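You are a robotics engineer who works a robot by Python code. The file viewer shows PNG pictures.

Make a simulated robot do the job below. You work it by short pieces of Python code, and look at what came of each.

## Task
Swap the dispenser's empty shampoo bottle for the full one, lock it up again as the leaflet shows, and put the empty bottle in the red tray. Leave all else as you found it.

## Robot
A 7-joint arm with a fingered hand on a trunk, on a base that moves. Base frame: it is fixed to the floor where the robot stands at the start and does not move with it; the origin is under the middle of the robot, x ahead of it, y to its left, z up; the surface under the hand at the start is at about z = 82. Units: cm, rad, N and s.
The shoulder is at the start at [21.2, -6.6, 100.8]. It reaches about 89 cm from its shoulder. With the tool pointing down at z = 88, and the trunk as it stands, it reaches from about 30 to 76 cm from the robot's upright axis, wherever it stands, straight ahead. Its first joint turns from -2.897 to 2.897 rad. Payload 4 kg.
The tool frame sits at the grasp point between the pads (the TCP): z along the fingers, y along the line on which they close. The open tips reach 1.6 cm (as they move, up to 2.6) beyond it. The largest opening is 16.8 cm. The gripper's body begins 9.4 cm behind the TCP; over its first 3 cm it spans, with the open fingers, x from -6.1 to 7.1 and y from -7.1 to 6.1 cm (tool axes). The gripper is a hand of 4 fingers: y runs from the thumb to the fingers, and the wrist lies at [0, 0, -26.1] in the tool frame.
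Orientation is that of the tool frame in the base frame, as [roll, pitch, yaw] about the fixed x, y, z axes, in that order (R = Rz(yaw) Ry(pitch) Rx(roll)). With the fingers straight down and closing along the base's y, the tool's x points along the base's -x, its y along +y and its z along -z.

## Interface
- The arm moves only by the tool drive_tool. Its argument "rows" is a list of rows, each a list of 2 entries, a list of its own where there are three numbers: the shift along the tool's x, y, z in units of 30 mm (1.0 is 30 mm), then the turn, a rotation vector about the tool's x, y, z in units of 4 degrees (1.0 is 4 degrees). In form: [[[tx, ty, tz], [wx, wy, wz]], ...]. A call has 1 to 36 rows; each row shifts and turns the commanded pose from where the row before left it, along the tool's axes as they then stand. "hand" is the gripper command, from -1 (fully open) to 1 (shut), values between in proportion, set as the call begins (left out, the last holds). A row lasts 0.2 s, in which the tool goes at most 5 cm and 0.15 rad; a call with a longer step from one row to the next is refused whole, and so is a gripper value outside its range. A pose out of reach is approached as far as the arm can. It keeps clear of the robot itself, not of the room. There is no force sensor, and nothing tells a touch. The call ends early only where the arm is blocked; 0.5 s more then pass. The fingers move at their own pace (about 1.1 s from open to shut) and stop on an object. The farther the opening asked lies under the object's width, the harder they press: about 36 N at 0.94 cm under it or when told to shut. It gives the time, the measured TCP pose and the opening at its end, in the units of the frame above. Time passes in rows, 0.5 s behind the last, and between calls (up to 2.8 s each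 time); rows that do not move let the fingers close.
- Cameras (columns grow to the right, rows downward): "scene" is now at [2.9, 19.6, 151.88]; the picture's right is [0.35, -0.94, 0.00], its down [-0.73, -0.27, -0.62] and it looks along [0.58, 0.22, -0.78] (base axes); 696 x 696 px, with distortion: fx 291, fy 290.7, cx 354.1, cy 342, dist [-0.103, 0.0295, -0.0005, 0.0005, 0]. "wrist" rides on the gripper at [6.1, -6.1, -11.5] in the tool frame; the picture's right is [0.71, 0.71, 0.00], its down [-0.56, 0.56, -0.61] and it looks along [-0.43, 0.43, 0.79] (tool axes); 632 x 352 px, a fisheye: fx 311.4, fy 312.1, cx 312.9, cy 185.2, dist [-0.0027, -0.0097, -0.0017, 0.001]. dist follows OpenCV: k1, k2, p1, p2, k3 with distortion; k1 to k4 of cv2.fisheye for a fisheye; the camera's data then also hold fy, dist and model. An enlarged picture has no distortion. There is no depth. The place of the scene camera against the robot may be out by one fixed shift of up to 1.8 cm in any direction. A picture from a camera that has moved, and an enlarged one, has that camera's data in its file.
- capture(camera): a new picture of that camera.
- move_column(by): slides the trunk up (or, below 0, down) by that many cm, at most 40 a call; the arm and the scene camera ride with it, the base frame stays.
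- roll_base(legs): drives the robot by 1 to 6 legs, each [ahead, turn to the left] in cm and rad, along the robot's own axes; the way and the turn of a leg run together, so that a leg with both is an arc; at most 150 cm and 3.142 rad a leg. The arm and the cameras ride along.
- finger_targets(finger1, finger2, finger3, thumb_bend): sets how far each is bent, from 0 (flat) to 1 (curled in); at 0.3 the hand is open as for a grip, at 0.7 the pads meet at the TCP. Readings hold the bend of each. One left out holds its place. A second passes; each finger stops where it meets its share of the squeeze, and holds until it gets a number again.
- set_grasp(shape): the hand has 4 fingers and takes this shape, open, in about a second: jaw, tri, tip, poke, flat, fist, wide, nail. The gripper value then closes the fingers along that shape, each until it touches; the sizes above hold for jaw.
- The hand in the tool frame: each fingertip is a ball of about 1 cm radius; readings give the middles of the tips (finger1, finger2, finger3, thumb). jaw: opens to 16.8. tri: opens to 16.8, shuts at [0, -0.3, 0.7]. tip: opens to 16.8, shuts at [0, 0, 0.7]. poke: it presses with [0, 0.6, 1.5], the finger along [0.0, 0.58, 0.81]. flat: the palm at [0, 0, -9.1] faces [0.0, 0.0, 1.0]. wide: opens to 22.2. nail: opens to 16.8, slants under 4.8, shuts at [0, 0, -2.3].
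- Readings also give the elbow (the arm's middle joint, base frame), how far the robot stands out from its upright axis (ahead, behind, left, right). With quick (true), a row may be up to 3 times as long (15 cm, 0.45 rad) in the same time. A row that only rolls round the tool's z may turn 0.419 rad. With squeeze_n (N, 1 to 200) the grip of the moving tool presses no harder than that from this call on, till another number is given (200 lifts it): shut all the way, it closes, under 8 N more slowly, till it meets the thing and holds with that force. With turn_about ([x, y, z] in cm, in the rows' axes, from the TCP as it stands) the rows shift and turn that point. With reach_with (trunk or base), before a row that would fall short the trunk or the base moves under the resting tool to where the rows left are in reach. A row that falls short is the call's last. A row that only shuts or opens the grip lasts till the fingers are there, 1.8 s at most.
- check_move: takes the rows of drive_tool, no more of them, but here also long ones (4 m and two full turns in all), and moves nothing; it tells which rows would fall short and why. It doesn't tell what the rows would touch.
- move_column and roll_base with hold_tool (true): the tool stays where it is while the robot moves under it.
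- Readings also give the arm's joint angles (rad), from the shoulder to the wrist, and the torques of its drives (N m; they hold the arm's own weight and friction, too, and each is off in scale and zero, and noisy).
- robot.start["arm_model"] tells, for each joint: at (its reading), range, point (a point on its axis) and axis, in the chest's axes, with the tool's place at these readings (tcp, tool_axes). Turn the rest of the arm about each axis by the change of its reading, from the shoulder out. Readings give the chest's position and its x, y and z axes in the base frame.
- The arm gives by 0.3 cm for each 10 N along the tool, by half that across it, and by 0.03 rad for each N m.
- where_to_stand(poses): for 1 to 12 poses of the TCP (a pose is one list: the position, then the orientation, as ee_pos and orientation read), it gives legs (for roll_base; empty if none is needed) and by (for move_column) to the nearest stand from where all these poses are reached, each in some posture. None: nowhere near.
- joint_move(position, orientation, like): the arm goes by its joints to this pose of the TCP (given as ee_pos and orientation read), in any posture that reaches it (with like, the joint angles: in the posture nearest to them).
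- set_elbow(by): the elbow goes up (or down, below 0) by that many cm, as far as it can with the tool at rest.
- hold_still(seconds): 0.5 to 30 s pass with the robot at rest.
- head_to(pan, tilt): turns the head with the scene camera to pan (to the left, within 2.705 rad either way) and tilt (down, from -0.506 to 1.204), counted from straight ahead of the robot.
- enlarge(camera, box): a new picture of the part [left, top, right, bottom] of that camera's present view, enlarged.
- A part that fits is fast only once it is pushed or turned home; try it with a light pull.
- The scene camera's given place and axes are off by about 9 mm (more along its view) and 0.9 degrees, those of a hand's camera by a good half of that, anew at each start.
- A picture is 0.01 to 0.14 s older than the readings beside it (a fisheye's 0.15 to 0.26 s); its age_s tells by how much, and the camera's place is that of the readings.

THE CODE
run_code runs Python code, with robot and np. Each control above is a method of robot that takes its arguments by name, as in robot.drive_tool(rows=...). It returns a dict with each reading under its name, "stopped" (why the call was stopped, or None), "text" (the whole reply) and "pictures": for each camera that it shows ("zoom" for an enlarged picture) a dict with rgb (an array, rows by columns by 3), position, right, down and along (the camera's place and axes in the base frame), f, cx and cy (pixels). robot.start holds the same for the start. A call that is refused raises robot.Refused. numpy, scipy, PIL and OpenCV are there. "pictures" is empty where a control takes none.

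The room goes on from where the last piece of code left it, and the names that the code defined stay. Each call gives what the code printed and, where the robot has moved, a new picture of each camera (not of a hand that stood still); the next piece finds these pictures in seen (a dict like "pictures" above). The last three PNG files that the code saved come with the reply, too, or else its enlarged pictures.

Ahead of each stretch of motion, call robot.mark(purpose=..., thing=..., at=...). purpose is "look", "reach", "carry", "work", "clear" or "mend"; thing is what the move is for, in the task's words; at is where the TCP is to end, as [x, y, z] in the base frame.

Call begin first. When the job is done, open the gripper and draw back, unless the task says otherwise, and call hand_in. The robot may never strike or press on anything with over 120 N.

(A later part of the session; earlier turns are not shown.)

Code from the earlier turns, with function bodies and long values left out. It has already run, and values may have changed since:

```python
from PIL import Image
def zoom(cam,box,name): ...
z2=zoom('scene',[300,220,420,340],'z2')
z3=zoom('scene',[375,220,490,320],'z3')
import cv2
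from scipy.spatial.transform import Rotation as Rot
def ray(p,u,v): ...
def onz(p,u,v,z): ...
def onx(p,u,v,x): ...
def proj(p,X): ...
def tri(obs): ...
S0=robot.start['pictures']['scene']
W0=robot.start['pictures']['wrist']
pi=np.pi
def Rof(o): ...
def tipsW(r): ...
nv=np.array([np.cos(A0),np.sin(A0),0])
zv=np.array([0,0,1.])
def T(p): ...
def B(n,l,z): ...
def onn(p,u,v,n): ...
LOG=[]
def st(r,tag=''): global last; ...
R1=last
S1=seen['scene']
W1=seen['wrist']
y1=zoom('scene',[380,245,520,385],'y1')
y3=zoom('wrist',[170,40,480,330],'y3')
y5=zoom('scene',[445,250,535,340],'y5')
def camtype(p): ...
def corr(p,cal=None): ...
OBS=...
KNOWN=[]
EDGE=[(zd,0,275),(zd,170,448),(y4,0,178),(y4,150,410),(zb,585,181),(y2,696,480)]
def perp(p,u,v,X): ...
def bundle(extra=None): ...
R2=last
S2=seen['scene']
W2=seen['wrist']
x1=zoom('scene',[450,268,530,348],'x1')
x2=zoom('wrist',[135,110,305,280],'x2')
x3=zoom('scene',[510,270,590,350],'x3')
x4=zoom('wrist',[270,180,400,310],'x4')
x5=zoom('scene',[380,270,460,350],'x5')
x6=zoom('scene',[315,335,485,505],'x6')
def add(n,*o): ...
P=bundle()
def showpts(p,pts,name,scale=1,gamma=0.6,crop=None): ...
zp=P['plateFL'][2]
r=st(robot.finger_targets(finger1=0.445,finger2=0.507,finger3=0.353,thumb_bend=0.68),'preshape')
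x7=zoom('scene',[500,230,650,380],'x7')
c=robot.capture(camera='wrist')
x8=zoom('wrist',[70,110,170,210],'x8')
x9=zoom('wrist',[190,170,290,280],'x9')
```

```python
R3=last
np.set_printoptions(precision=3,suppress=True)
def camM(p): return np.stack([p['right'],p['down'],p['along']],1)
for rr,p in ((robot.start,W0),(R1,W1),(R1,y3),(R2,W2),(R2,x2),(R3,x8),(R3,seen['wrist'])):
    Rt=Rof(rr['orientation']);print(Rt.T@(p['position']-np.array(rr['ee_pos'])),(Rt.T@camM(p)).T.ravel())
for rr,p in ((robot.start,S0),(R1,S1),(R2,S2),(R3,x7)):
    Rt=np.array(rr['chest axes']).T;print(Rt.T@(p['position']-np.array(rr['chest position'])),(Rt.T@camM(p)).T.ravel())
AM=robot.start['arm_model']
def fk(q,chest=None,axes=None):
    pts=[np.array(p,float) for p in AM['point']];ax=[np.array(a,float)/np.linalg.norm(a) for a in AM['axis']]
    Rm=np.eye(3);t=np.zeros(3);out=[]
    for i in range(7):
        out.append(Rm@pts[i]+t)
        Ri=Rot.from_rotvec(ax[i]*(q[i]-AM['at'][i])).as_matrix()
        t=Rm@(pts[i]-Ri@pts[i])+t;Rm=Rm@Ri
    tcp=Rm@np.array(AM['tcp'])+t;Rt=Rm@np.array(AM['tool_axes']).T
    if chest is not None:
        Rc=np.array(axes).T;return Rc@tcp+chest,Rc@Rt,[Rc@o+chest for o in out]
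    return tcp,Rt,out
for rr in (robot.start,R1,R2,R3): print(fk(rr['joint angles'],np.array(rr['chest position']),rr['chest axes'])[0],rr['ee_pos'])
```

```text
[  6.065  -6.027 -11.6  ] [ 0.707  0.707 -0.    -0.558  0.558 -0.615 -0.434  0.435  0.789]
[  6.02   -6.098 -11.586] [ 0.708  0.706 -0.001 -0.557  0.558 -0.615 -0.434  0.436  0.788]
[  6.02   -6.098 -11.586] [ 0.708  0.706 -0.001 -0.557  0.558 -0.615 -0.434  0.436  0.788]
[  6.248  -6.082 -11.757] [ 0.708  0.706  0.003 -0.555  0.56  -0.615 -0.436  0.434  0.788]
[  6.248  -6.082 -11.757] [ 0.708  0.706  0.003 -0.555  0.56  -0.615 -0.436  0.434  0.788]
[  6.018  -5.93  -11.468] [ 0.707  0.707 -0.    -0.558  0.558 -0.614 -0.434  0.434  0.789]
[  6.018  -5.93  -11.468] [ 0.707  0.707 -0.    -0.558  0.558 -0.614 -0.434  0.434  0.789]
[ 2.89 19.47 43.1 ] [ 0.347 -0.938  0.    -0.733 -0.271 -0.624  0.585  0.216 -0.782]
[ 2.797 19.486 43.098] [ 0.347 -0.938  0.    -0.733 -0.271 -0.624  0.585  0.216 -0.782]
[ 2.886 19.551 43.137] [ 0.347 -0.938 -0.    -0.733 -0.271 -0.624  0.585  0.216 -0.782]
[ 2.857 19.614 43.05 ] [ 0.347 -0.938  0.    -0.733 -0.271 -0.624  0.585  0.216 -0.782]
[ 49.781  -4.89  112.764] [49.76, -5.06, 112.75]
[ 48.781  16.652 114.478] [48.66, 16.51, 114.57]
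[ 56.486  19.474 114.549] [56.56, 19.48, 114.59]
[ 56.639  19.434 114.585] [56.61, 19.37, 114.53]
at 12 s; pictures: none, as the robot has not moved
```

```python
from scipy.spatial.transform import Slerp
from scipy.ndimage import gaussian_filter1d
add('nutR',(x8,279,333)); add('nutL',(x9,338,509)); add('plateFR',(x3,499,449),(x8,307,209)); add('plateFL',(x9,459,443))
for n in OBS: OBS[n]=[o for o in OBS[n] if o[0] is not y3] if len([o for o in OBS[n] if o[0] is not y3])>=2 else OBS[n]
P=bundle()
MOUNT=np.array([6.09,-6.05,-11.55])
CMD=[np.mean([R2['ee_pos'],R3['ee_pos']],0),Rof(R3['orientation'])]
def hand(yaw,th=0.,be=0.):
    "yaw: world heading of the tool y axis; th: fingers lean toward +y; be: fingers lean toward +x"
    w=np.array([np.cos(yaw),np.sin(yaw),0]);z=np.sin(th)*w-np.cos(th)*zv;y=np.cos(th)*w+np.sin(th)*zv
    return np.stack([np.cross(y,z),y,z],1)@Rot.from_rotvec([0,be,0]).as_matrix()
def path(wps,v=3.0,w=0.13,rnd=1.5,start=None,pivot=np.zeros(3),ease=2.):
    "wps: list of (point, R[, v]); point is where the tool-frame pivot is to be"
    p0,R0=(CMD if start is None else start)
    pts=[p0+R0@pivot]+[np.array(a[0],float) for a in wps];Rs=[R0]+[a[1] for a in wps]
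    d=[max(np.linalg.norm(pts[i+1]-pts[i])/(wps[i][2] if len(wps[i])>2 else v),Rot.from_matrix(Rs[i].T@Rs[i+1]).magnitude()/w,1e-3) for i in range(len(wps))]
    s=np.concatenate([[0],np.cumsum(d)]);L=s[-1]
    N=int(np.ceil(L+ease));k=20
    # trapezoid time law, corners rounded by smoothing
    t=np.linspace(0,N,N*k+1);vel=np.minimum(1,np.minimum(t,N-t)/max(min(ease,N/2),1e-6));u=np.concatenate([[0],np.cumsum((vel[1:]+vel[:-1])/2)]);u*=L/u[-1]
    g=np.linspace(0,L,400);Pg=np.stack([np.interp(g,s,np.array(pts)[:,j]) for j in range(3)],1)
    if rnd>0 and len(wps)>1:
        sig=rnd*0.5*400/L;m=399
        ext=np.vstack([2*Pg[0]-Pg[m:0:-1],Pg,2*Pg[-1]-Pg[-2:-m-2:-1]]);Pg=gaussian_filter1d(ext,sig,axis=0)[m:m+400]
    sl=Slerp(s,Rot.from_matrix(np.array(Rs)))
    out=[]
    for ui in np.clip(u[k::k],0,L):
        Ri=sl(ui).as_matrix();out.append((np.array([np.interp(ui,g,Pg[:,j]) for j in range(3)])-Ri@pivot,Ri))
    return out
def rows_of(poses,start=None):
    p,Rm=(CMD if start is None else start);rows=[]
    for q,Rq in poses:
        rows.append([(Rm.T@(q-p)/3).tolist(),(Rot.from_matrix(Rm.T@Rq).as_rotvec()/np.radians(4)).tolist()]);p,Rm=q,Rq
    return rows
def check(poses):
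    r=robot.check_move(rows=rows_of(poses));print(len(poses),r['text']);return r
ERR=[]
def go(poses,tag='',quiet=False,**kw):
    global last
    r=robot.drive_tool(rows=rows_of(poses),**kw);last=r
    CMD[0],CMD[1]=poses[-1][0].copy(),poses[-1][1].copy()
    e=np.array(r['ee_pos'])-CMD[0];er=Rot.from_matrix(Rof(r['orientation'])@CMD[1].T).as_rotvec()
    ERR.append((tag,e,er));LOG.append((tag,{k:v for k,v in r.items() if k!='pictures'}))
    if not quiet or r['stopped']: print(tag,'t',r['time'],'stop',r['stopped'],'T',T(r['ee_pos']).round(2),'err',T(e).round(2),'rot',np.degrees(T(er)).round(1),'q',r['joint angles'],'tq',r['joint torques'],'tips',r['fingertips'],'chest z',r['chest position'][2])
    return r
dd=P['plateFL']-P['plateFR'];AD=np.arctan2(-dd[0],dd[1]);print('dispenser yaw',AD, np.linalg.norm(dd),np.linalg.norm(P['nutL']-P['nutR']))
rad=np.radians
pa=path([(B(77,19,113.5),hand(AD+rad(10),rad(7)))]);check(pa)
pb=path([(B(83.5,22,103),hand(AD-rad(20),rad(7)))],start=pa[-1]);check(pa+pb)
```

```text
cost 17.68072830717709 173 s [-0.036  0.596  0.119] [ 0.015 -0.288  0.193] w [-0.031  0.232  0.631] [ 0.296  0.004 -0.088]
leafTL [ 66.631  17.652 108.132] [0.276 0.169 0.246] [0.02, 0.03, 0.0]
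leafTR [ 62.138 -23.432 108.672] [1.684 0.907 1.132] [0.12, 0.34]
leafBL [51.853 18.781 81.916] [0.338 0.173 0.404] [0.06, 0.16, 0.05, 0.1]
leafBR [ 48.446 -22.999  82.117] [0.346 0.243 0.483] [0.06, 0.09]
x1 [58.215  3.793 93.275] [0.909 0.22  0.948] [0.02, 0.06]
p1TL [ 65.038  16.894 105.403] [0.271 0.158 0.247] [0.03, 0.06, 0.03, 0.01]
x2 [56.415 -9.442 94.042] [0.314 0.181 0.325] [0.05, 0.01, 0.1]
nutL [85.98  21.463 98.085] [0.383 0.208 0.346] [0.04, 0.02, 0.02, 0.23, 0.17]
plateFL [83.318 23.139 96.403] [0.368 0.204 0.34 ] [0.03, 0.03, 0.03, 0.17, 0.15]
baseFL [81.869 23.501 81.631] [0.471 0.222 0.363] [0.04, 0.13, 0.09]
tblFL [35.463 51.249 81.63 ] [0.264 0.198 0.36 ] [0.33, 0.05, 0.0]
tblBL [93.111 51.174 81.631] [0.53  0.282 0.363] [0.07, 0.06, 0.07]
foot [37.264 49.573  0.006] [0.55  0.317 0.2  ] [0.28, 0.03, 0.12]
dot [78.292 37.567 90.014] [0.363 0.219 0.365] [0.11, 0.05, 0.04, 0.06]
studLpic [ 63.232  15.153 101.979] [0.667 0.168 0.574] [0.0, 0.0]
studRpic [ 61.709   5.637 100.703] [0.913 0.198 0.804] [0.01, 0.02]
pump1 [85.649 16.906 99.516] [0.798 0.201 0.573] [0.03, 0.01, 0.03]
pump2 [85.222  9.664 99.497] [0.512 0.21  0.418] [0.08, 0.04, 0.04]
nutR [84.025 -2.177 98.122] [0.735 0.226 0.584] [0.11, 0.03, 0.05]
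pump3 [84.406  2.543 99.569] [0.959 0.245 0.677] [0.01, 0.01]
edot [82.913 17.063 91.038] [0.411 0.206 0.394] [0.0, 0.06, 0.04]
fpump [81.643 37.67  97.999] [0.834 0.284 0.656] [0.04, 0.05, 0.02]
plateFR [81.199 -3.474 96.431] [0.714 0.248 0.631] [0.01, 0.0]
dispenser yaw 0.09656614889453953 26.69704921797718 23.721289802562058
14 every row is in reach
fingertips at the last pose, as now bent (base frame): [[70.6, 39.4, 112.7], [78.8, 34.0, 113.3], [74.8, 24.3, 112.8], [71.2, 31.9, 112.6]]
21 every row is in reach
fingertips at the last pose, as now bent (base frame): [[80.3, 43.5, 102.2], [84.7, 34.7, 102.8], [76.4, 28.3, 102.3], [77.1, 36.7, 102.1]]
at 12 s; pictures: scene, wrist
```

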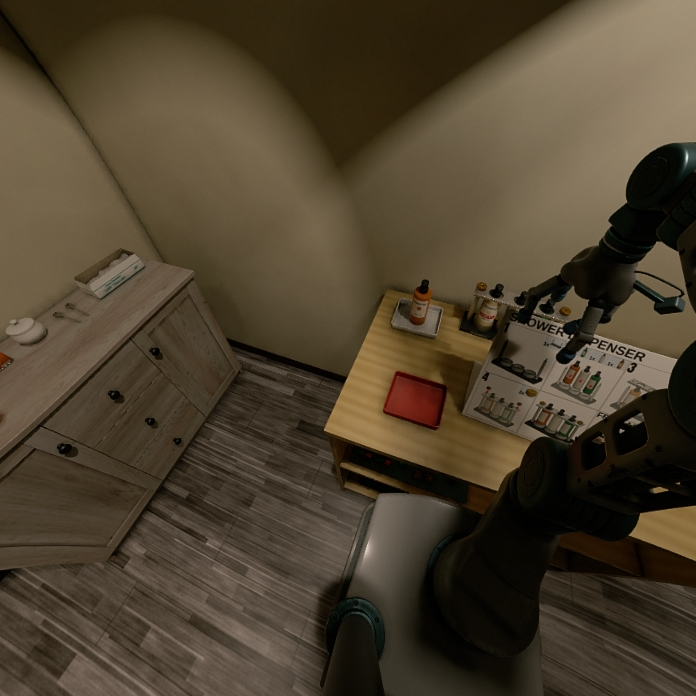

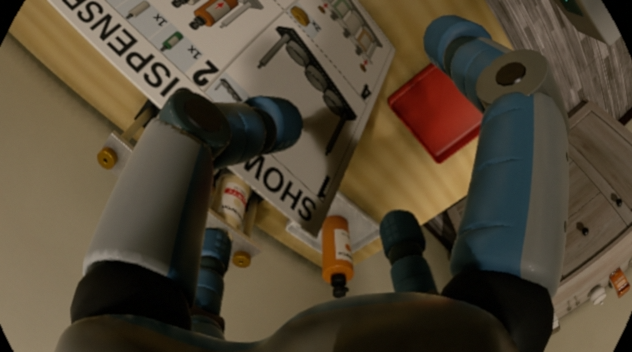

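```python
robot.mark(purpose='reach',thing='left nut of the dispenser',at=[round(float(x),1) for x in pa[-1][0]])
r=go(pa,'over');print(r['bend'])
def wfix(p,r=None):
    "wrist picture with the camera place fused from camera, TCP reading and command"
    r=r or last;q=dict(p);Rt=Rof(r['orientation'])
    q['position']=(np.array(p['position'])+np.array(r['ee_pos'])+Rt@MOUNT)/2
    return q
def around(cam,X,half,name):
    p=robot.capture(camera=cam)['pictures'][cam];u,v=proj(corr(p),X)[0]
    H,W=p['rgb'].shape[:2]
    box=[int(max(0,u-half)),int(max(0,v-half)),int(min(W,u+half)),int(min(H,v+half))]
    r=robot.enlarge(camera=cam,box=box);p=r['pictures']['zoom']
    if cam=='wrist': p=wfix(p)
    Image.fromarray((255*(p['rgb']/255.)**0.7).astype(np.uint8)).save(name+'.png');print(name,box,'predicted at',proj(corr(p),X)[0].round(1),'f',p['f'])
    return p
a1=around('wrist',P['nutL'],70,'a1')
a2=around('scene',P['nutL']+[0,0,5],75,'a2')
```

```text
over t 15.5 stop None T [ 76.96  18.9  113.4 ] err [-0.04 -0.1  -0.1 ] rot [-0.1  0.1 -0.1] q [0.017, -0.073, 0.442, 1.014, -0.323, 1.566, 0.286] tq [0.21, 0.44, -9.38, -5.95, -0.06, -0.28, -0.04] tips [[6.41, -0.01, 0.73], [0.0, 5.22, 0.71], [-8.32, -0.04, 0.7], [0.0, -1.46, 0.71]] chest z 110.48
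[0.44, 0.5, 0.35, 0.68]
a1 [306, 38, 446, 178] predicted at [290.7 356.2] f 1200.9
a2 [413, 196, 563, 346] predicted at [333.2 361.7] f 1231.6
at 15 s; pictures: scene, wrist, a1.png, a2.png
```

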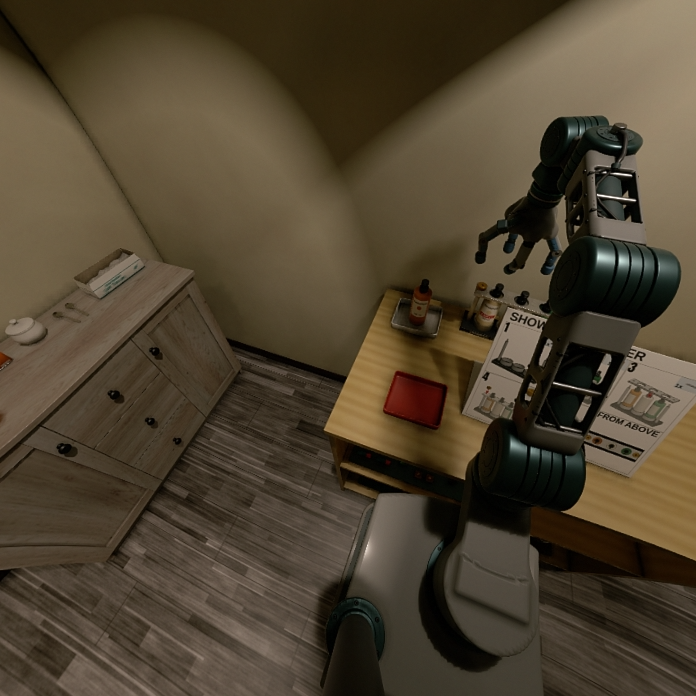

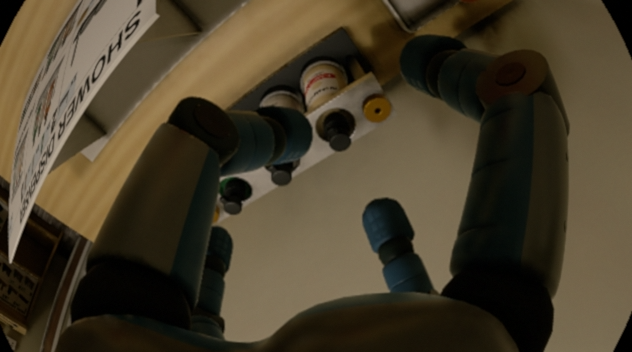

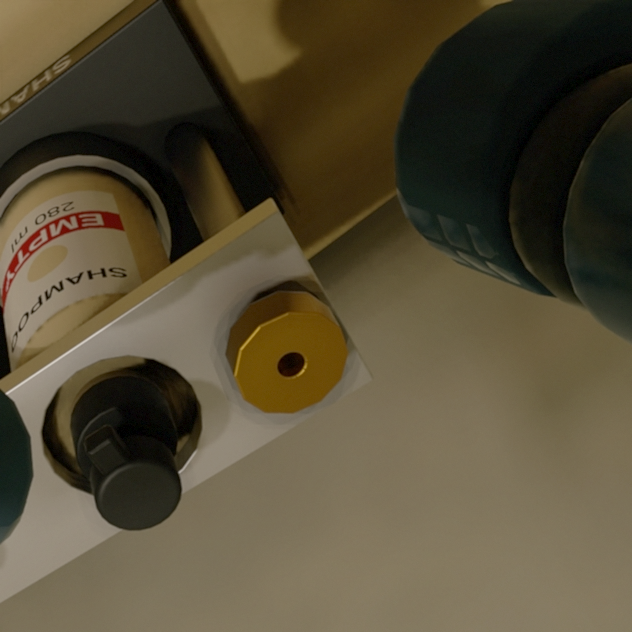

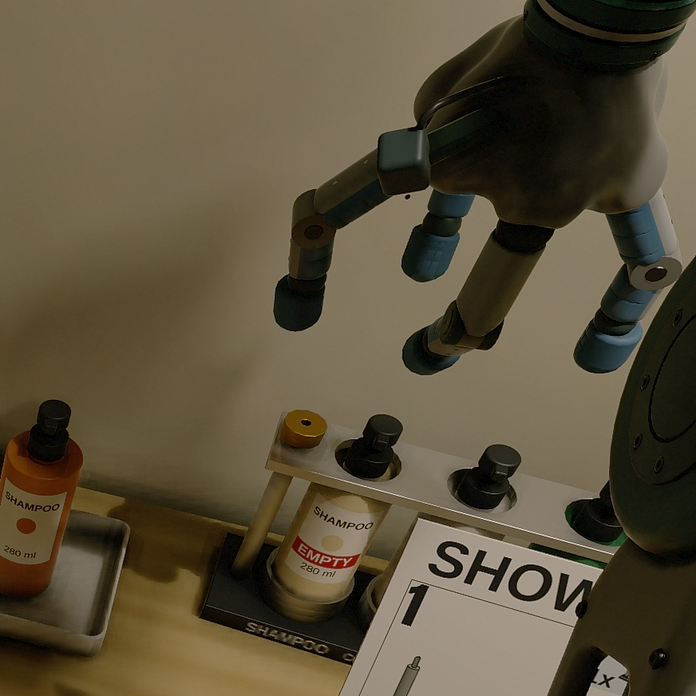

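```python
R4=last
a3=around('wrist',P['pump3'],70,'a3')
for n in OBS:
    o=[o for o in OBS[n] if o[0] is not x2 and o[0] is not x4]
add('nutL',(a1,291,364),(a2,306,423)); add('plateFL',(a1,279,211),(a2,269,459)); add('pump1',(a1,138,497),(a2,386,424)); add('pump2',(a2,502,455))
add('plateBL',(a1,372,378),(x1,233,146))
print(proj(corr(a2),tipsW(R4)))
showpts(a2,tipsW(R4),'b',scale=2,crop=(250,190,660,460))
```

```text
a3 [161, 135, 301, 275] predicted at [349.5 311.4] f 1237.6
[[311.558 305.851]
 [433.708 259.359]
 [603.551 347.329]
 [436.599 341.872]]
at 15 s; pictures: a3.png, b.png
```

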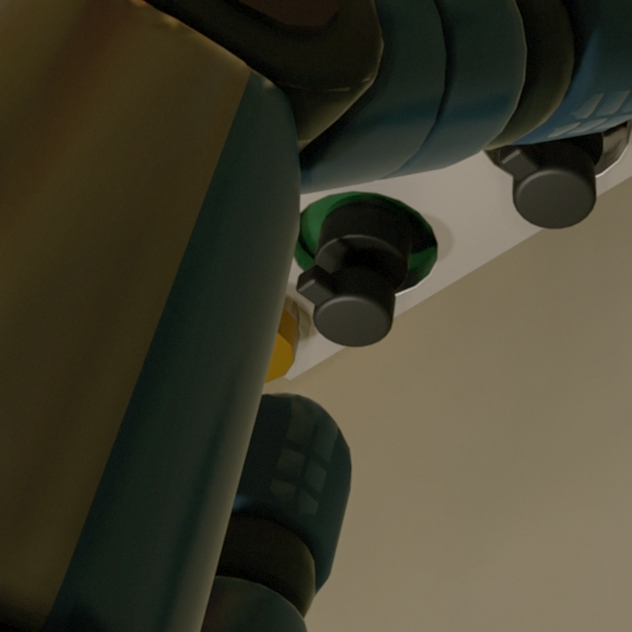

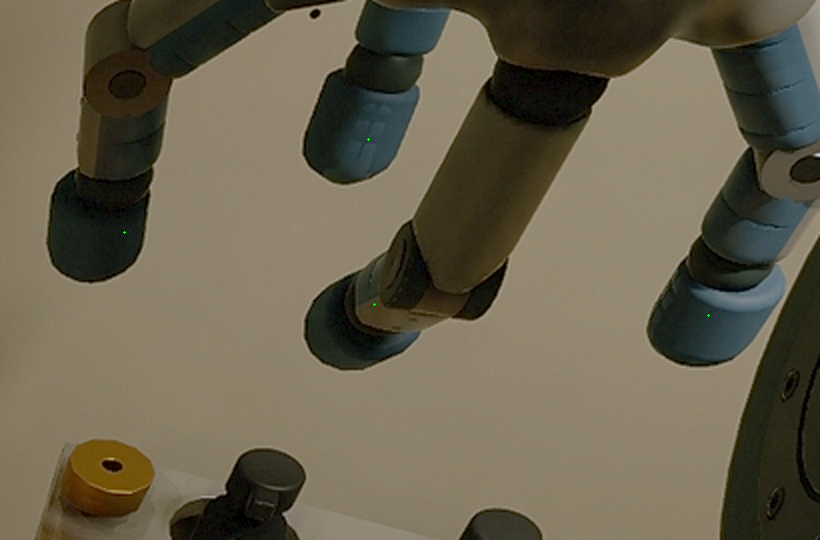

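```python
add('pump2',(a3,554,197)); add('pump3',(a3,353,320)); add('plateBR',(a3,289,379),(x3,503,345))
KNOWN[:]=[k for k in KNOWN if k[0] is not y3]
for X,(u,v) in zip(tipsW(R4),[(298,308),(425,260),(600,349),(426,350)]): KNOWN.append((a2,u,v,X,0.3))
def extra(P,C): return np.array([(P['nutL'][2]-P['nutR'][2])/0.03,(P['plateFL'][2]-P['plateFR'][2])/0.03,(P['plateFL'][2]-P['plateBL'][2])/0.05,(P['pump1'][2]-P['pump2'][2])/0.05,(P['pump3'][2]-P['pump2'][2])/0.05])
P=bundle(extra)
dd=P['nutL']-P['nutR'];AD=np.arctan2(-dd[0],dd[1]);print('dispenser yaw',AD, np.linalg.norm(dd))
def gp(C,psi,th,s,be=0.):
    Rm=hand(AD+rad(psi),rad(th),rad(be));return (C-Rm@np.array([0,s,0.7]),Rm)
for nm in ('nutL','nutR'):
  C=P[nm]+[0,0,-0.5]
  for th,s in ((0,1.45),(0,2.2),(2,1.45),(3,1.45),(3,2.2)):
    out=[]
    for psi in (-45,-35,0,35,45):
        rr=robot.check_move(rows=rows_of([gp(C+[0,0,3],0,7,2.2),gp(C,psi,th,s)]));t=rr['text']
        out.append('ok' if t.startswith('every') else t[t.find('short by'):t.find('short by')+16])
    print(nm,th,s,out)
```

```text
cost 21.270851357006038 208 s [0.026 0.681 0.039] [ 0.145 -0.237  0.212] w [-0.09   0.188  0.477] [ 0.18  -0.062 -0.119]
leafTL [ 66.618  17.515 108.283] [0.128 0.106 0.181] [0.02, 0.03, 0.0]
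leafTR [ 62.148 -23.602 108.777] [1.63  0.898 1.087] [0.12, 0.33]
leafBL [51.902 18.667 82.041] [0.207 0.121 0.324] [0.06, 0.17, 0.05, 0.1]
leafBR [ 48.468 -23.118  82.232] [0.207 0.168 0.413] [0.07, 0.09]
x1 [58.259  3.655 93.379] [0.863 0.182 0.915] [0.02, 0.06]
p1TL [ 65.035  16.763 105.545] [0.114 0.092 0.176] [0.04, 0.07, 0.03, 0.01]
x2 [56.416 -9.565 94.174] [0.163 0.104 0.245] [0.05, 0.01, 0.1]
nutL [85.978 21.328 98.28 ] [0.143 0.088 0.239] [0.05, 0.04, 0.01, 0.23, 0.17, 0.01, 0.06]
plateFL [83.368 23.016 96.584] [0.13  0.089 0.229] [0.0, 0.02, 0.04, 0.17, 0.16, 0.02, 0.06]
baseFL [82.016 23.353 81.731] [0.328 0.123 0.296] [0.03, 0.13, 0.09]
tblFL [35.536 51.15  81.73 ] [0.164 0.167 0.292] [0.35, 0.05, 0.01]
tblBL [93.325 51.047 81.731] [0.376 0.173 0.295] [0.05, 0.07, 0.08]
foot [37.557 49.499  0.005] [0.444 0.258 0.2  ] [0.26, 0.04, 0.11]
dot [78.321 37.426 90.21 ] [0.193 0.13  0.272] [0.13, 0.04, 0.04, 0.07]
studLpic [ 63.25   15.019 102.113] [0.613 0.105 0.536] [0.0, 0.0]
studRpic [ 61.728   5.501 100.828] [0.868 0.154 0.769] [0.01, 0.02]
pump1 [85.64  16.728 99.732] [0.133 0.084 0.206] [0.03, 0.04, 0.07, 0.03, 0.02]
pump2 [85.078  9.536 99.731] [0.115 0.083 0.202] [0.03, 0.04, 0.09, 0.09, 0.03]
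nutR [84.042 -2.314 98.281] [0.221 0.094 0.24 ] [0.11, 0.02, 0.04]
pump3 [84.524  2.36  99.727] [0.125 0.098 0.204] [0.03, 0.06, 0.02]
edot [82.92  16.929 91.243] [0.223 0.104 0.293] [0.01, 0.07, 0.04]
fpump [81.697 37.528 98.168] [0.791 0.243 0.631] [0.04, 0.05, 0.02]
plateFR [81.216 -3.602 96.584] [0.189 0.1   0.231] [0.01, 0.0]
plateBL [88.875 22.575 96.582] [0.165 0.1   0.234] [0.01, 0.03]
plateBR [87.084 -4.351 96.375] [0.254 0.213 0.308] [0.03, 0.07]
dispenser yaw 0.09426649551691359 23.72087332635266
nutL 0 1.45 ['ok', 'ok', 'ok', 'ok', 'ok']
nutL 0 2.2 ['ok', 'ok', 'ok', 'ok', 'ok']
nutL 2 1.45 ['ok', 'ok', 'ok', 'ok', 'ok']
nutL 3 1.45 ['ok', 'ok', 'ok', 'ok', 'ok']
nutL 3 2.2 ['ok', 'ok', 'ok', 'ok', 'ok']
nutR 0 1.45 ['ok', 'ok', 'ok', 'ok', 'ok']
nutR 0 2.2 ['ok', 'ok', 'ok', 'ok', 'ok']
nutR 2 1.45 ['ok', 'ok', 'ok', 'ok', 'ok']
nutR 3 1.45 ['ok', 'ok', 'ok', 'ok', 'ok']
nutR 3 2.2 ['ok', 'ok', 'ok', 'ok', 'ok']
at 15 s; pictures: scene, wrist
```

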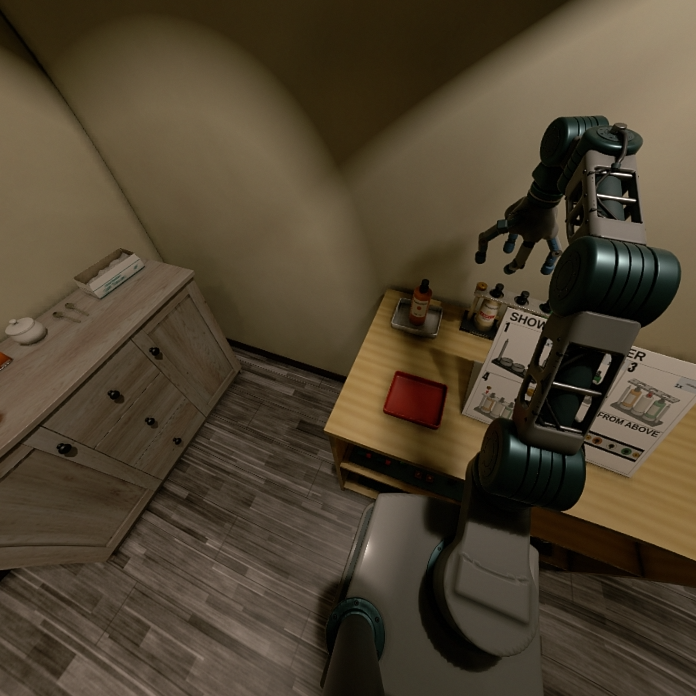

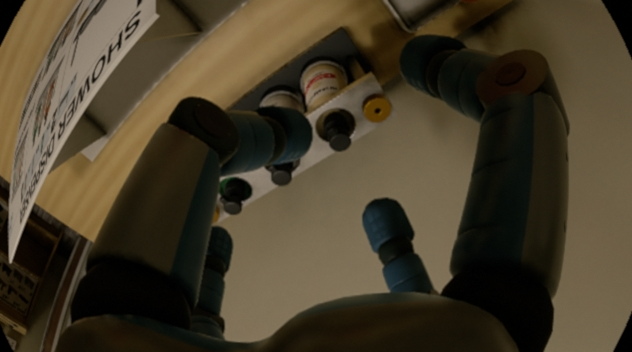

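```python
CH=np.mean([l[1]['chest position'] for l in LOG[2:]],0);J1=CH+6*nv;print(T(J1))
def margin(pose):
    wv=pose[0]+pose[1]@np.array([0,0,-26.1]);return 16.6+np.sqrt(55.34**2-(wv[2]-CH[2])**2)-np.linalg.norm((wv-J1)[:2])
def leanR(C,lam,be):
    d=(C-J1)*[1,1,0];d/=np.linalg.norm(d);left=np.cross(zv,d)
    # lam: wrist toward the robot; be: wrist toward the left
    return Rot.from_rotvec(-rad(lam)*left-rad(be)*d).as_matrix()
def g2(C,psi,lam,be,s,x=0.):
    Rm=leanR(C,lam,be)@hand(AD+rad(psi));return (C-Rm@np.array([x,s,0.7]),Rm)
CL=P['nutL']+[0,0,-0.4]
for psi in (-45,0,45):
    g=g2(CL,psi,3,1.5,1.5);print(psi,round(margin(g),2),T(g[0]+g[1]@[0,0,-26.1]),[T(g[0]+g[1]@t).round(2) for t in ([6.4,0,.7],[0,3.8,.7],[-7.8,0,.7],[0,-.8,.7])])
gh=g2(CL+[0,0,3],-45,5,1.5,1.8);print(margin(gh))
pb=path([gh],v=2.5);print([round(margin(q),1) for q in pb]);check(pb)
robot.mark(purpose='reach',thing='left nut of the dispenser',at=[round(float(x),1) for x in gh[0]])
r=go(pb,'hoverL');R5=r
b1=around('wrist',P['nutL'],80,'b1')
b2=around('scene',P['nutL']+[0,-2,2],50,'b2')
```

```text
[ 15.377  14.292 110.53 ]
-45 1.41 [ 83.545  23.03  124.557] [array([89.88, 26.61, 97.98]), array([87.46, 19.58, 98.  ]), array([79.07, 17.42, 97.58]), array([84.49, 23.08, 97.76])]
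0 2.05 [ 83.021  22.008 124.55 ] [array([85.01, 27.83, 97.69]), array([88.27, 21.14, 98.01]), array([83.85, 13.68, 97.92]), array([83.69, 21.51, 97.75])]
45 1.81 [ 83.371  20.916 124.592] [array([80.7 , 25.23, 97.51]), array([87.73, 22.82, 97.95]), array([89.87, 14.41, 98.24]), array([84.23, 19.84, 97.82])]
1.6596058371573577
[np.float64(5.1), np.float64(5.0), np.float64(4.7), np.float64(4.4), np.float64(4.0), np.float64(3.5), np.float64(2.9), np.float64(2.3), np.float64(1.8), np.float64(1.7)]
10 every row is in reach
fingertips at the last pose, as now bent (base frame): [[83.6, 42.2, 101.1], [83.5, 33.9, 101.2], [74.3, 30.8, 100.3], [78.5, 38.1, 100.7]]
hoverL t 17.9 stop None T [ 84.83  22.59 101.38] err [ 0.07 -0.12 -0.07] rot [-0.1 -0.1  0.2] q [-0.503, 0.524, 1.096, 0.316, -0.255, 1.639, 1.098] tq [0.49, -0.11, -12.96, -5.87, 0.17, -0.06, 0.04] tips [[6.41, -0.01, 0.73], [0.0, 5.22, 0.71], [-8.32, -0.04, 0.7], [0.0, -1.46, 0.71]] chest z 110.62
b1 [251, 80, 411, 240] predicted at [309.  322.3] f 1150.0
b2 [441, 232, 541, 332] predicted at [340.4 358.8] f 1853.9
at 18 s; pictures: scene, wrist, b1.png, b2.png
```

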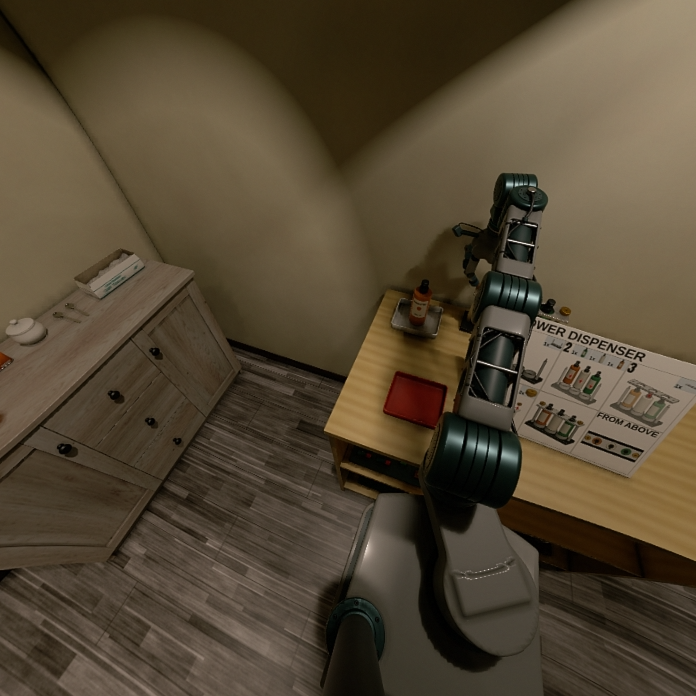

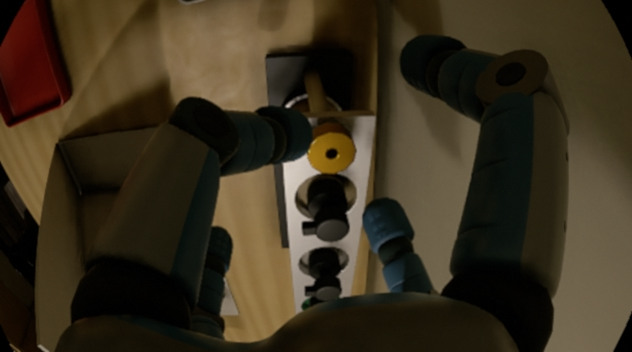

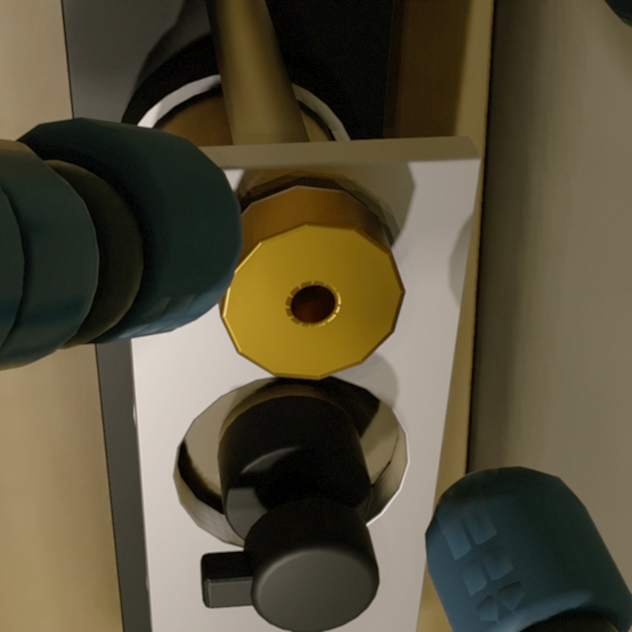

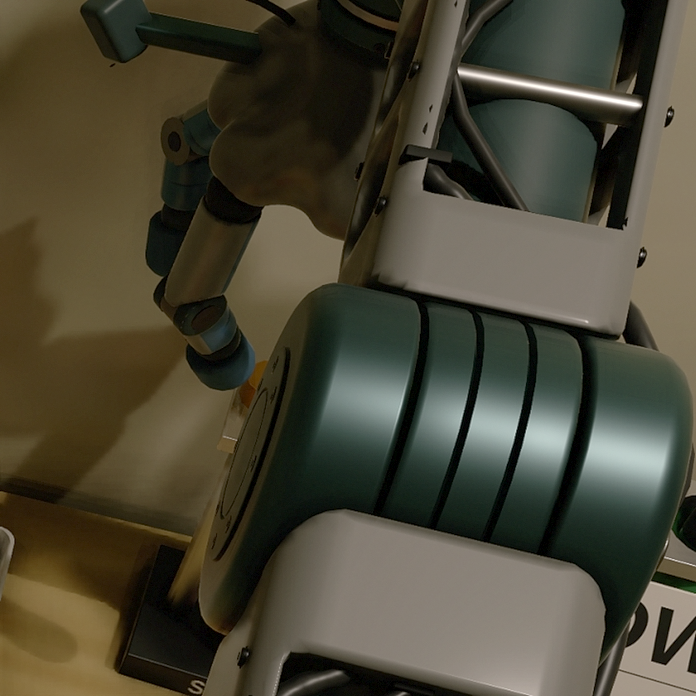

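```python
add('nutL',(b1,313,303)); add('plateBL',(b1,480,158)); add('pump1',(b1,314,586))
OBS['nutL']=[o for o in OBS['nutL'] if o[0] is not x2];OBS['plateFL']=[o for o in OBS['plateFL'] if o[0] is not x2]
P=bundle(extra)
def circ(C,r,n=36): return [C+r*np.array([np.cos(a),np.sin(a),0]) for a in np.linspace(0,2*pi,n,endpoint=False)]
q=corr(b1)
vs=[onz(q,u,v,P['nutL'][2])-P['nutL'] for u,v in [(329,224),(283,226),(244,248),(224,283),(221,323),(240,355),(277,376),(321,378),(365,361),(394,328),(404,287),(376,242)]]
print([(round(np.linalg.norm(v),2),round(np.degrees(np.arctan2(v[1],v[0])-AD))) for v in vs])
print('collar',onn(q,302,186,T(P['nutL'])[0]))
b3=around('wrist',tipsW(R5)[[1,3]].mean(0),150,'b3')
showpts(b3,list(tipsW(R5))+circ(P['nutL'],1.43),'b')
```

```text
cost 20.263125897839394 210 s [-0.045  0.516 -0.001] [ 0.009 -0.243  0.225] w [0.067 0.295 0.374] [ 0.332 -0.202 -0.074]
leafTL [ 66.569  17.598 108.316] [0.109 0.102 0.175] [0.03, 0.02, 0.01]
leafTR [ 62.018 -23.442 108.873] [1.623 0.895 1.086] [0.12, 0.34]
leafBL [51.853 18.718 82.02 ] [0.211 0.119 0.326] [0.05, 0.16, 0.04, 0.1]
leafBR [ 48.39  -23.093  82.23 ] [0.199 0.167 0.405] [0.03, 0.04]
x1 [58.149  3.744 93.456] [0.859 0.179 0.914] [0.02, 0.06]
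p1TL [ 64.981  16.84  105.578] [0.097 0.087 0.17 ] [0.03, 0.06, 0.03, 0.01]
x2 [56.372 -9.506 94.182] [0.162 0.101 0.244] [0.05, 0.0, 0.1]
nutL [86.209 21.387 98.003] [0.083 0.073 0.179] [0.09, 0.09, 0.04, 0.08, 0.03, 0.06, 0.01]
plateFL [83.56  23.08  96.328] [0.109 0.081 0.192] [0.04, 0.07, 0.09, 0.08, 0.04, 0.1]
baseFL [81.799 23.419 81.821] [0.314 0.119 0.291] [0.04, 0.13, 0.08]
tblFL [35.445 51.197 81.821] [0.159 0.167 0.288] [0.35, 0.04, 0.01]
tblBL [93.05  51.059 81.821] [0.362 0.166 0.291] [0.07, 0.06, 0.07]
foot [37.29  49.523  0.006] [0.415 0.26  0.2  ] [0.3, 0.03, 0.12]
dot [78.335 37.494 90.116] [0.198 0.125 0.263] [0.11, 0.04, 0.06, 0.07]
studLpic [ 63.18   15.094 102.145] [0.61  0.101 0.534] [0.0, 0.0]
studRpic [ 61.642   5.586 100.88 ] [0.864 0.15  0.768] [0.01, 0.02]
pump1 [85.827 16.771 99.541] [0.084 0.072 0.178] [0.04, 0.02, 0.06, 0.07, 0.05, 0.05]
pump2 [85.238  9.519 99.563] [0.102 0.077 0.181] [0.08, 0.02, 0.14, 0.1, 0.04]
nutR [84.358 -2.413 98.004] [0.161 0.091 0.182] [0.15, 0.01, 0.04]
pump3 [84.645  2.297 99.57 ] [0.132 0.108 0.186] [0.11, 0.08, 0.07]
edot [82.985 16.962 91.114] [0.225 0.101 0.281] [0.01, 0.07, 0.05]
fpump [81.643 37.591 98.132] [0.787 0.241 0.626] [0.04, 0.05, 0.02]
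plateFR [81.461 -3.716 96.328] [0.168 0.094 0.194] [0.01, 0.0]
plateBL [89.14  22.64  96.323] [0.092 0.085 0.192] [0.01, 0.07, 0.01]
plateBR [87.102 -4.353 96.344] [0.239 0.197 0.293] [0.01, 0.02]
[(np.float64(1.37), 83), (np.float64(1.45), 110), (np.float64(1.48), 136), (np.float64(1.43), 162), (np.float64(1.44), -169), (np.float64(1.43), -142), (np.float64(1.43), -112), (np.float64(1.42), -83), (np.float64(1.42), -52), (np.float64(1.39), -22), (np.float64(1.4), 9), (np.float64(1.36), 49)]
collar [86.209 22.978 97.223]
b3 [188, 40, 488, 340] predicted at [297.2 309.4] f 529.0
at 18 s; pictures: b3.png, b.png
```

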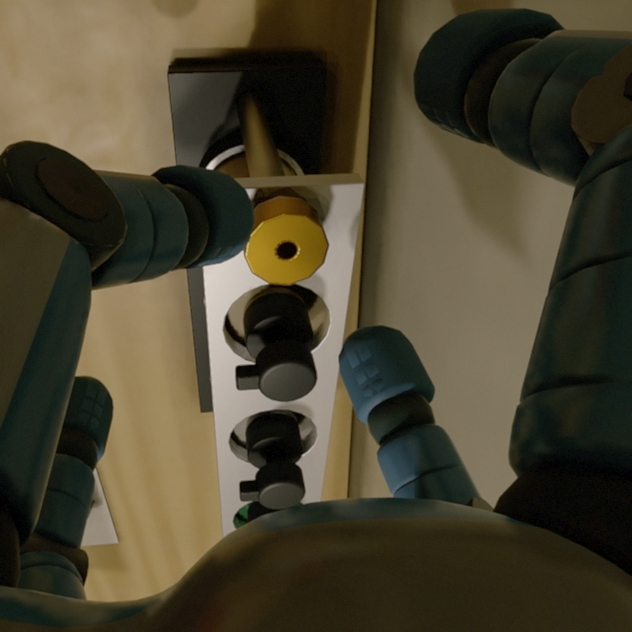

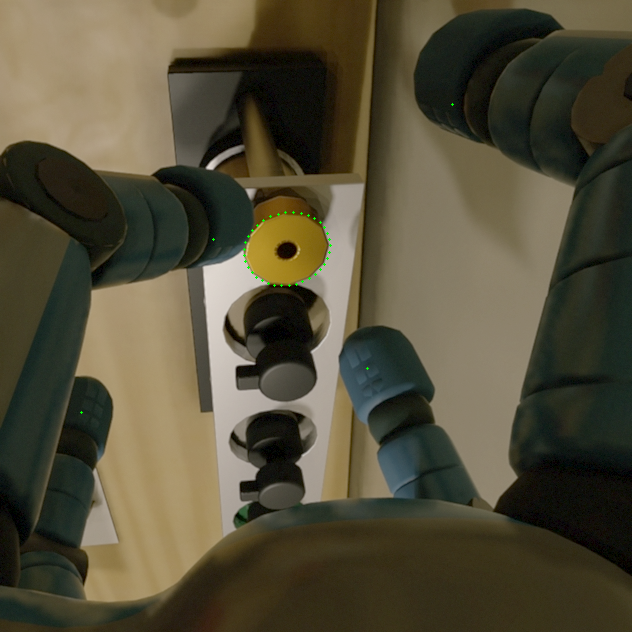

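```python
dd=P['nutL']-P['nutR'];AD=np.arctan2(-dd[0],dd[1]);print(AD)
CL=P['nutL']+[0,0,-0.38]
g=g2(CL,-45,3,1.5,1.65);print(margin(g))
robot.mark(purpose='reach',thing='left nut of the dispenser',at=[round(float(x),1) for x in g[0]])
r=go(path([g],v=1.2),'downL');R6=r
c1=around('wrist',P['nutL'],90,'c1')
print(T(tipsW(r)[1]),T(tipsW(r)[3]),T(tipsW(r)[2]))
```

```text
0.09840986621678091
1.3274552659612908
downL t 19.5 stop None T [85.09 22.65 98.29] err [-0.01 -0.    0.05] rot [-0.2 -0.7 -0. ] q [-0.468, 0.48, 1.203, 0.222, -0.291, 1.658, 1.143] tq [0.46, -0.26, -11.82, -4.82, -0.02, 0.16, 0.08] tips [[6.41, -0.01, 0.73], [0.0, 5.22, 0.71], [-8.32, -0.04, 0.7], [0.0, -1.46, 0.71]] chest z 110.63
c1 [245, 96, 425, 276] predicted at [312.2 319.9] f 1015.5
[88.517 18.669 97.903] [84.193 23.743 97.492] [78.795 17.257 97.298]
at 19 s; pictures: scene, wrist, c1.png
```

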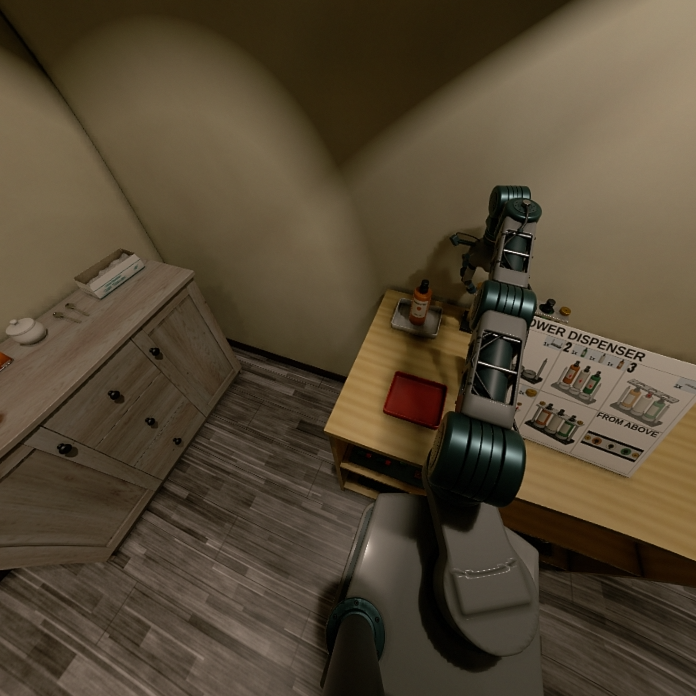

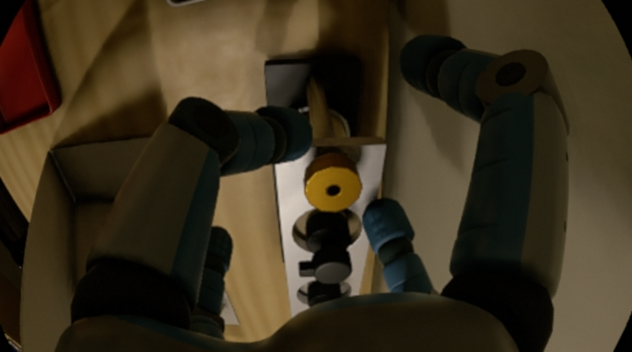

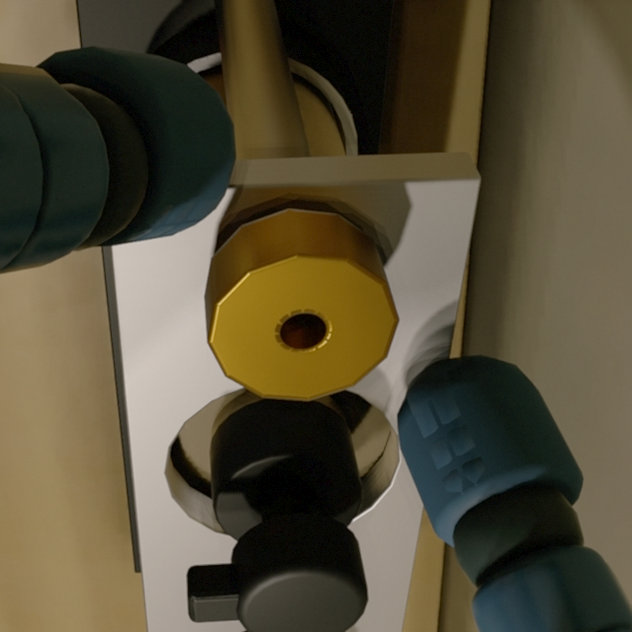

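```python
r=st(robot.set_elbow(by=4),'elbow');print(r['elbow'],R6['elbow'])
def perr(r): return T(np.array(r['ee_pos'])-CMD[0]).round(2),np.degrees(T(Rot.from_matrix(Rof(r['orientation'])@CMD[1].T).as_rotvec())).round(1)
print(perr(r))
c2=around('wrist',P['nutL'],90,'c2')
```

```text
elbow t 20.4 stop None T [85.099 22.64  98.26 ] o [3.078, -0.029, 0.882] q [-0.414, 0.431, 1.183, 0.269, -0.459, 1.632, 1.304] base [6.96, 15.8, 0.174] chest [6.73, 15.7, 110.81]
[51.69, 30.26, 117.41] [51.08, 31.22, 116.54]
(array([-0.  , -0.02,  0.02]), array([-0.5, -0.5, -0.2]))
c2 [248, 98, 428, 278] predicted at [302.2 316.5] f 1013.3
at 20 s; pictures: scene, wrist, c2.png
```

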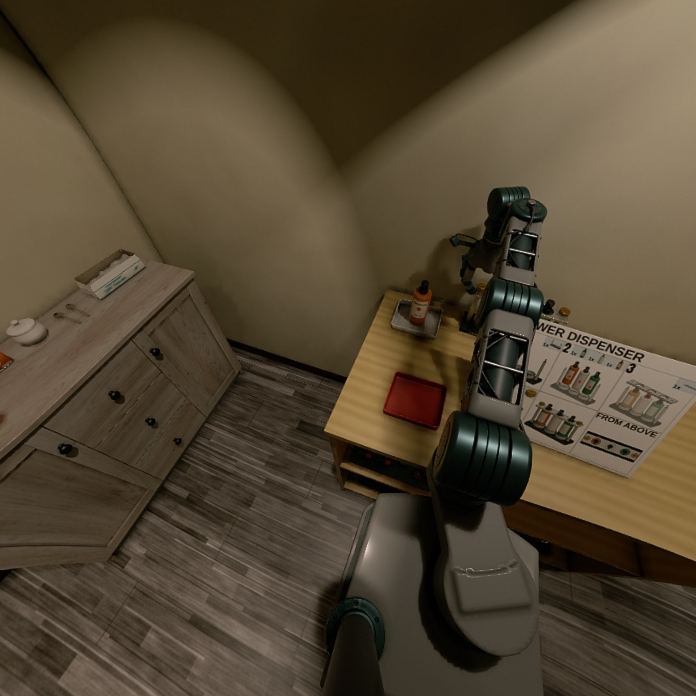

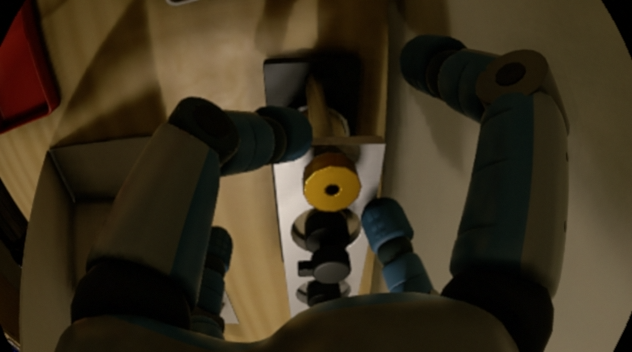

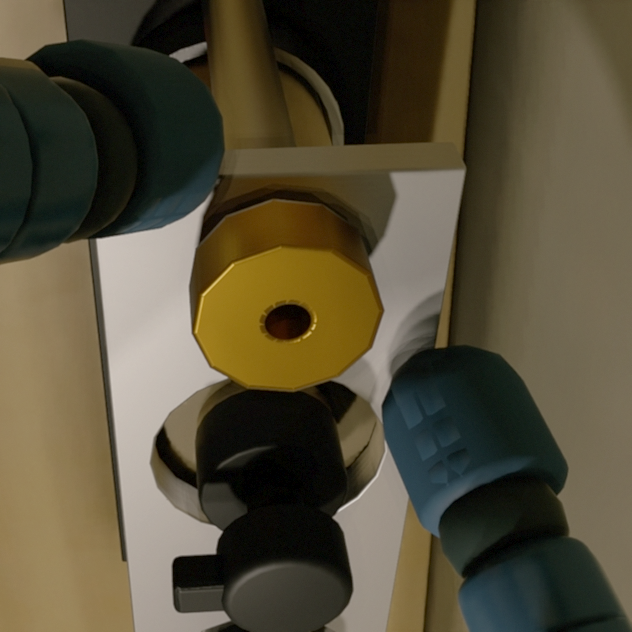

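```python
R7=last
r=robot.finger_targets(finger2=0.595,thumb_bend=0.75,finger3=0.372);last=r
print(r['time'],r['bend'],r['fingertips'],r['gripper_width'],perr(r),r['joint torques'])
R8=r
c3=around('wrist',P['nutL'],90,'c3')
```

```text
21.6 [0.44, 0.53, 0.37, 0.81] [[6.41, -0.01, 0.73], [0.0, 4.51, 0.79], [-7.94, -0.09, 0.69], [-0.01, 0.01, -0.13]] 4.96 (array([-0.11,  0.48,  0.13]), array([-0.8, -0.6,  0.2])) [3.16, 1.96, -10.62, -4.0, 0.67, 0.28, -0.03]
c3 [245, 100, 425, 280] predicted at [314.  321.2] f 1015.5
at 22 s; pictures: scene, wrist, c3.png
```

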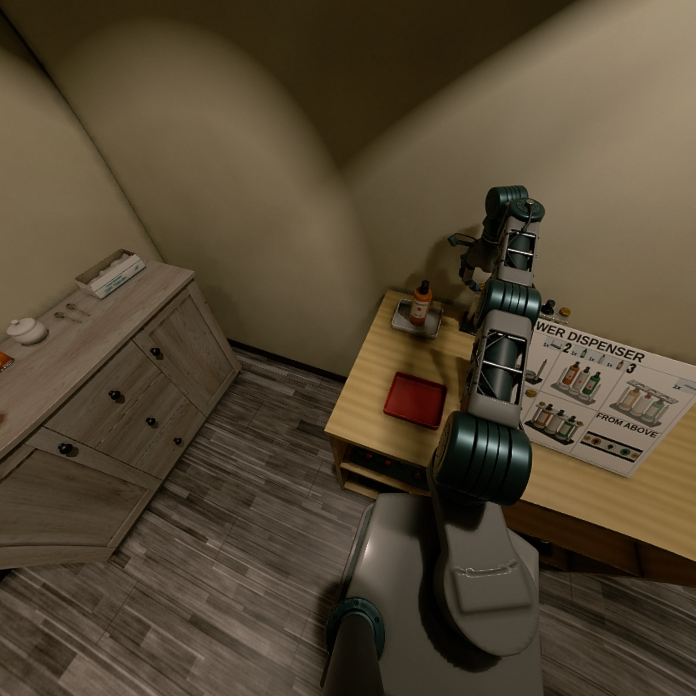

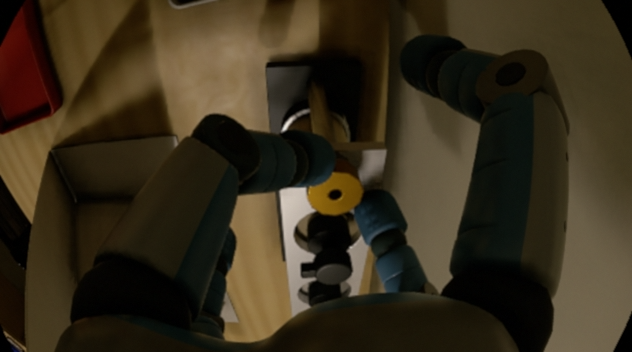

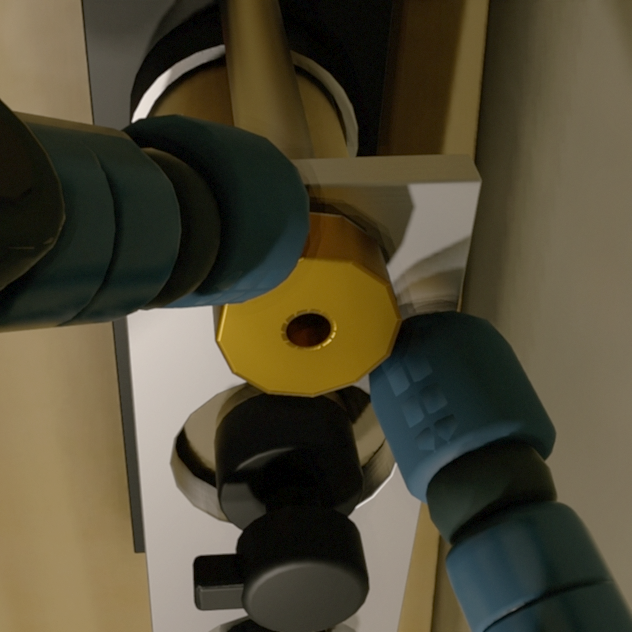

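```python
r=robot.hold_still(seconds=0.6);last=r;R9=r
print(r['time'],r['bend'],r['fingertips'],r['gripper_width'],perr(r),r['joint torques'],r['joint angles'])
c4=around('wrist',P['nutL'],90,'c4')
```

```text
22.2 [0.44, 0.54, 0.37, 0.7] [[6.41, -0.01, 0.73], [-0.02, 4.24, 0.8], [-7.94, -0.09, 0.69], [-0.02, -0.12, 0.45]] 4.89 (array([-0.07,  0.45,  0.26]), array([-0.6, -0.6,  0.2])) [3.62, 2.64, -9.91, -3.49, 0.76, 0.06, -0.03] [-0.407, 0.415, 1.178, 0.271, -0.452, 1.637, 1.302]
c4 [248, 100, 428, 280] predicted at [306.  318.1] f 1012.6
at 22 s; pictures: scene, wrist, c4.png
```

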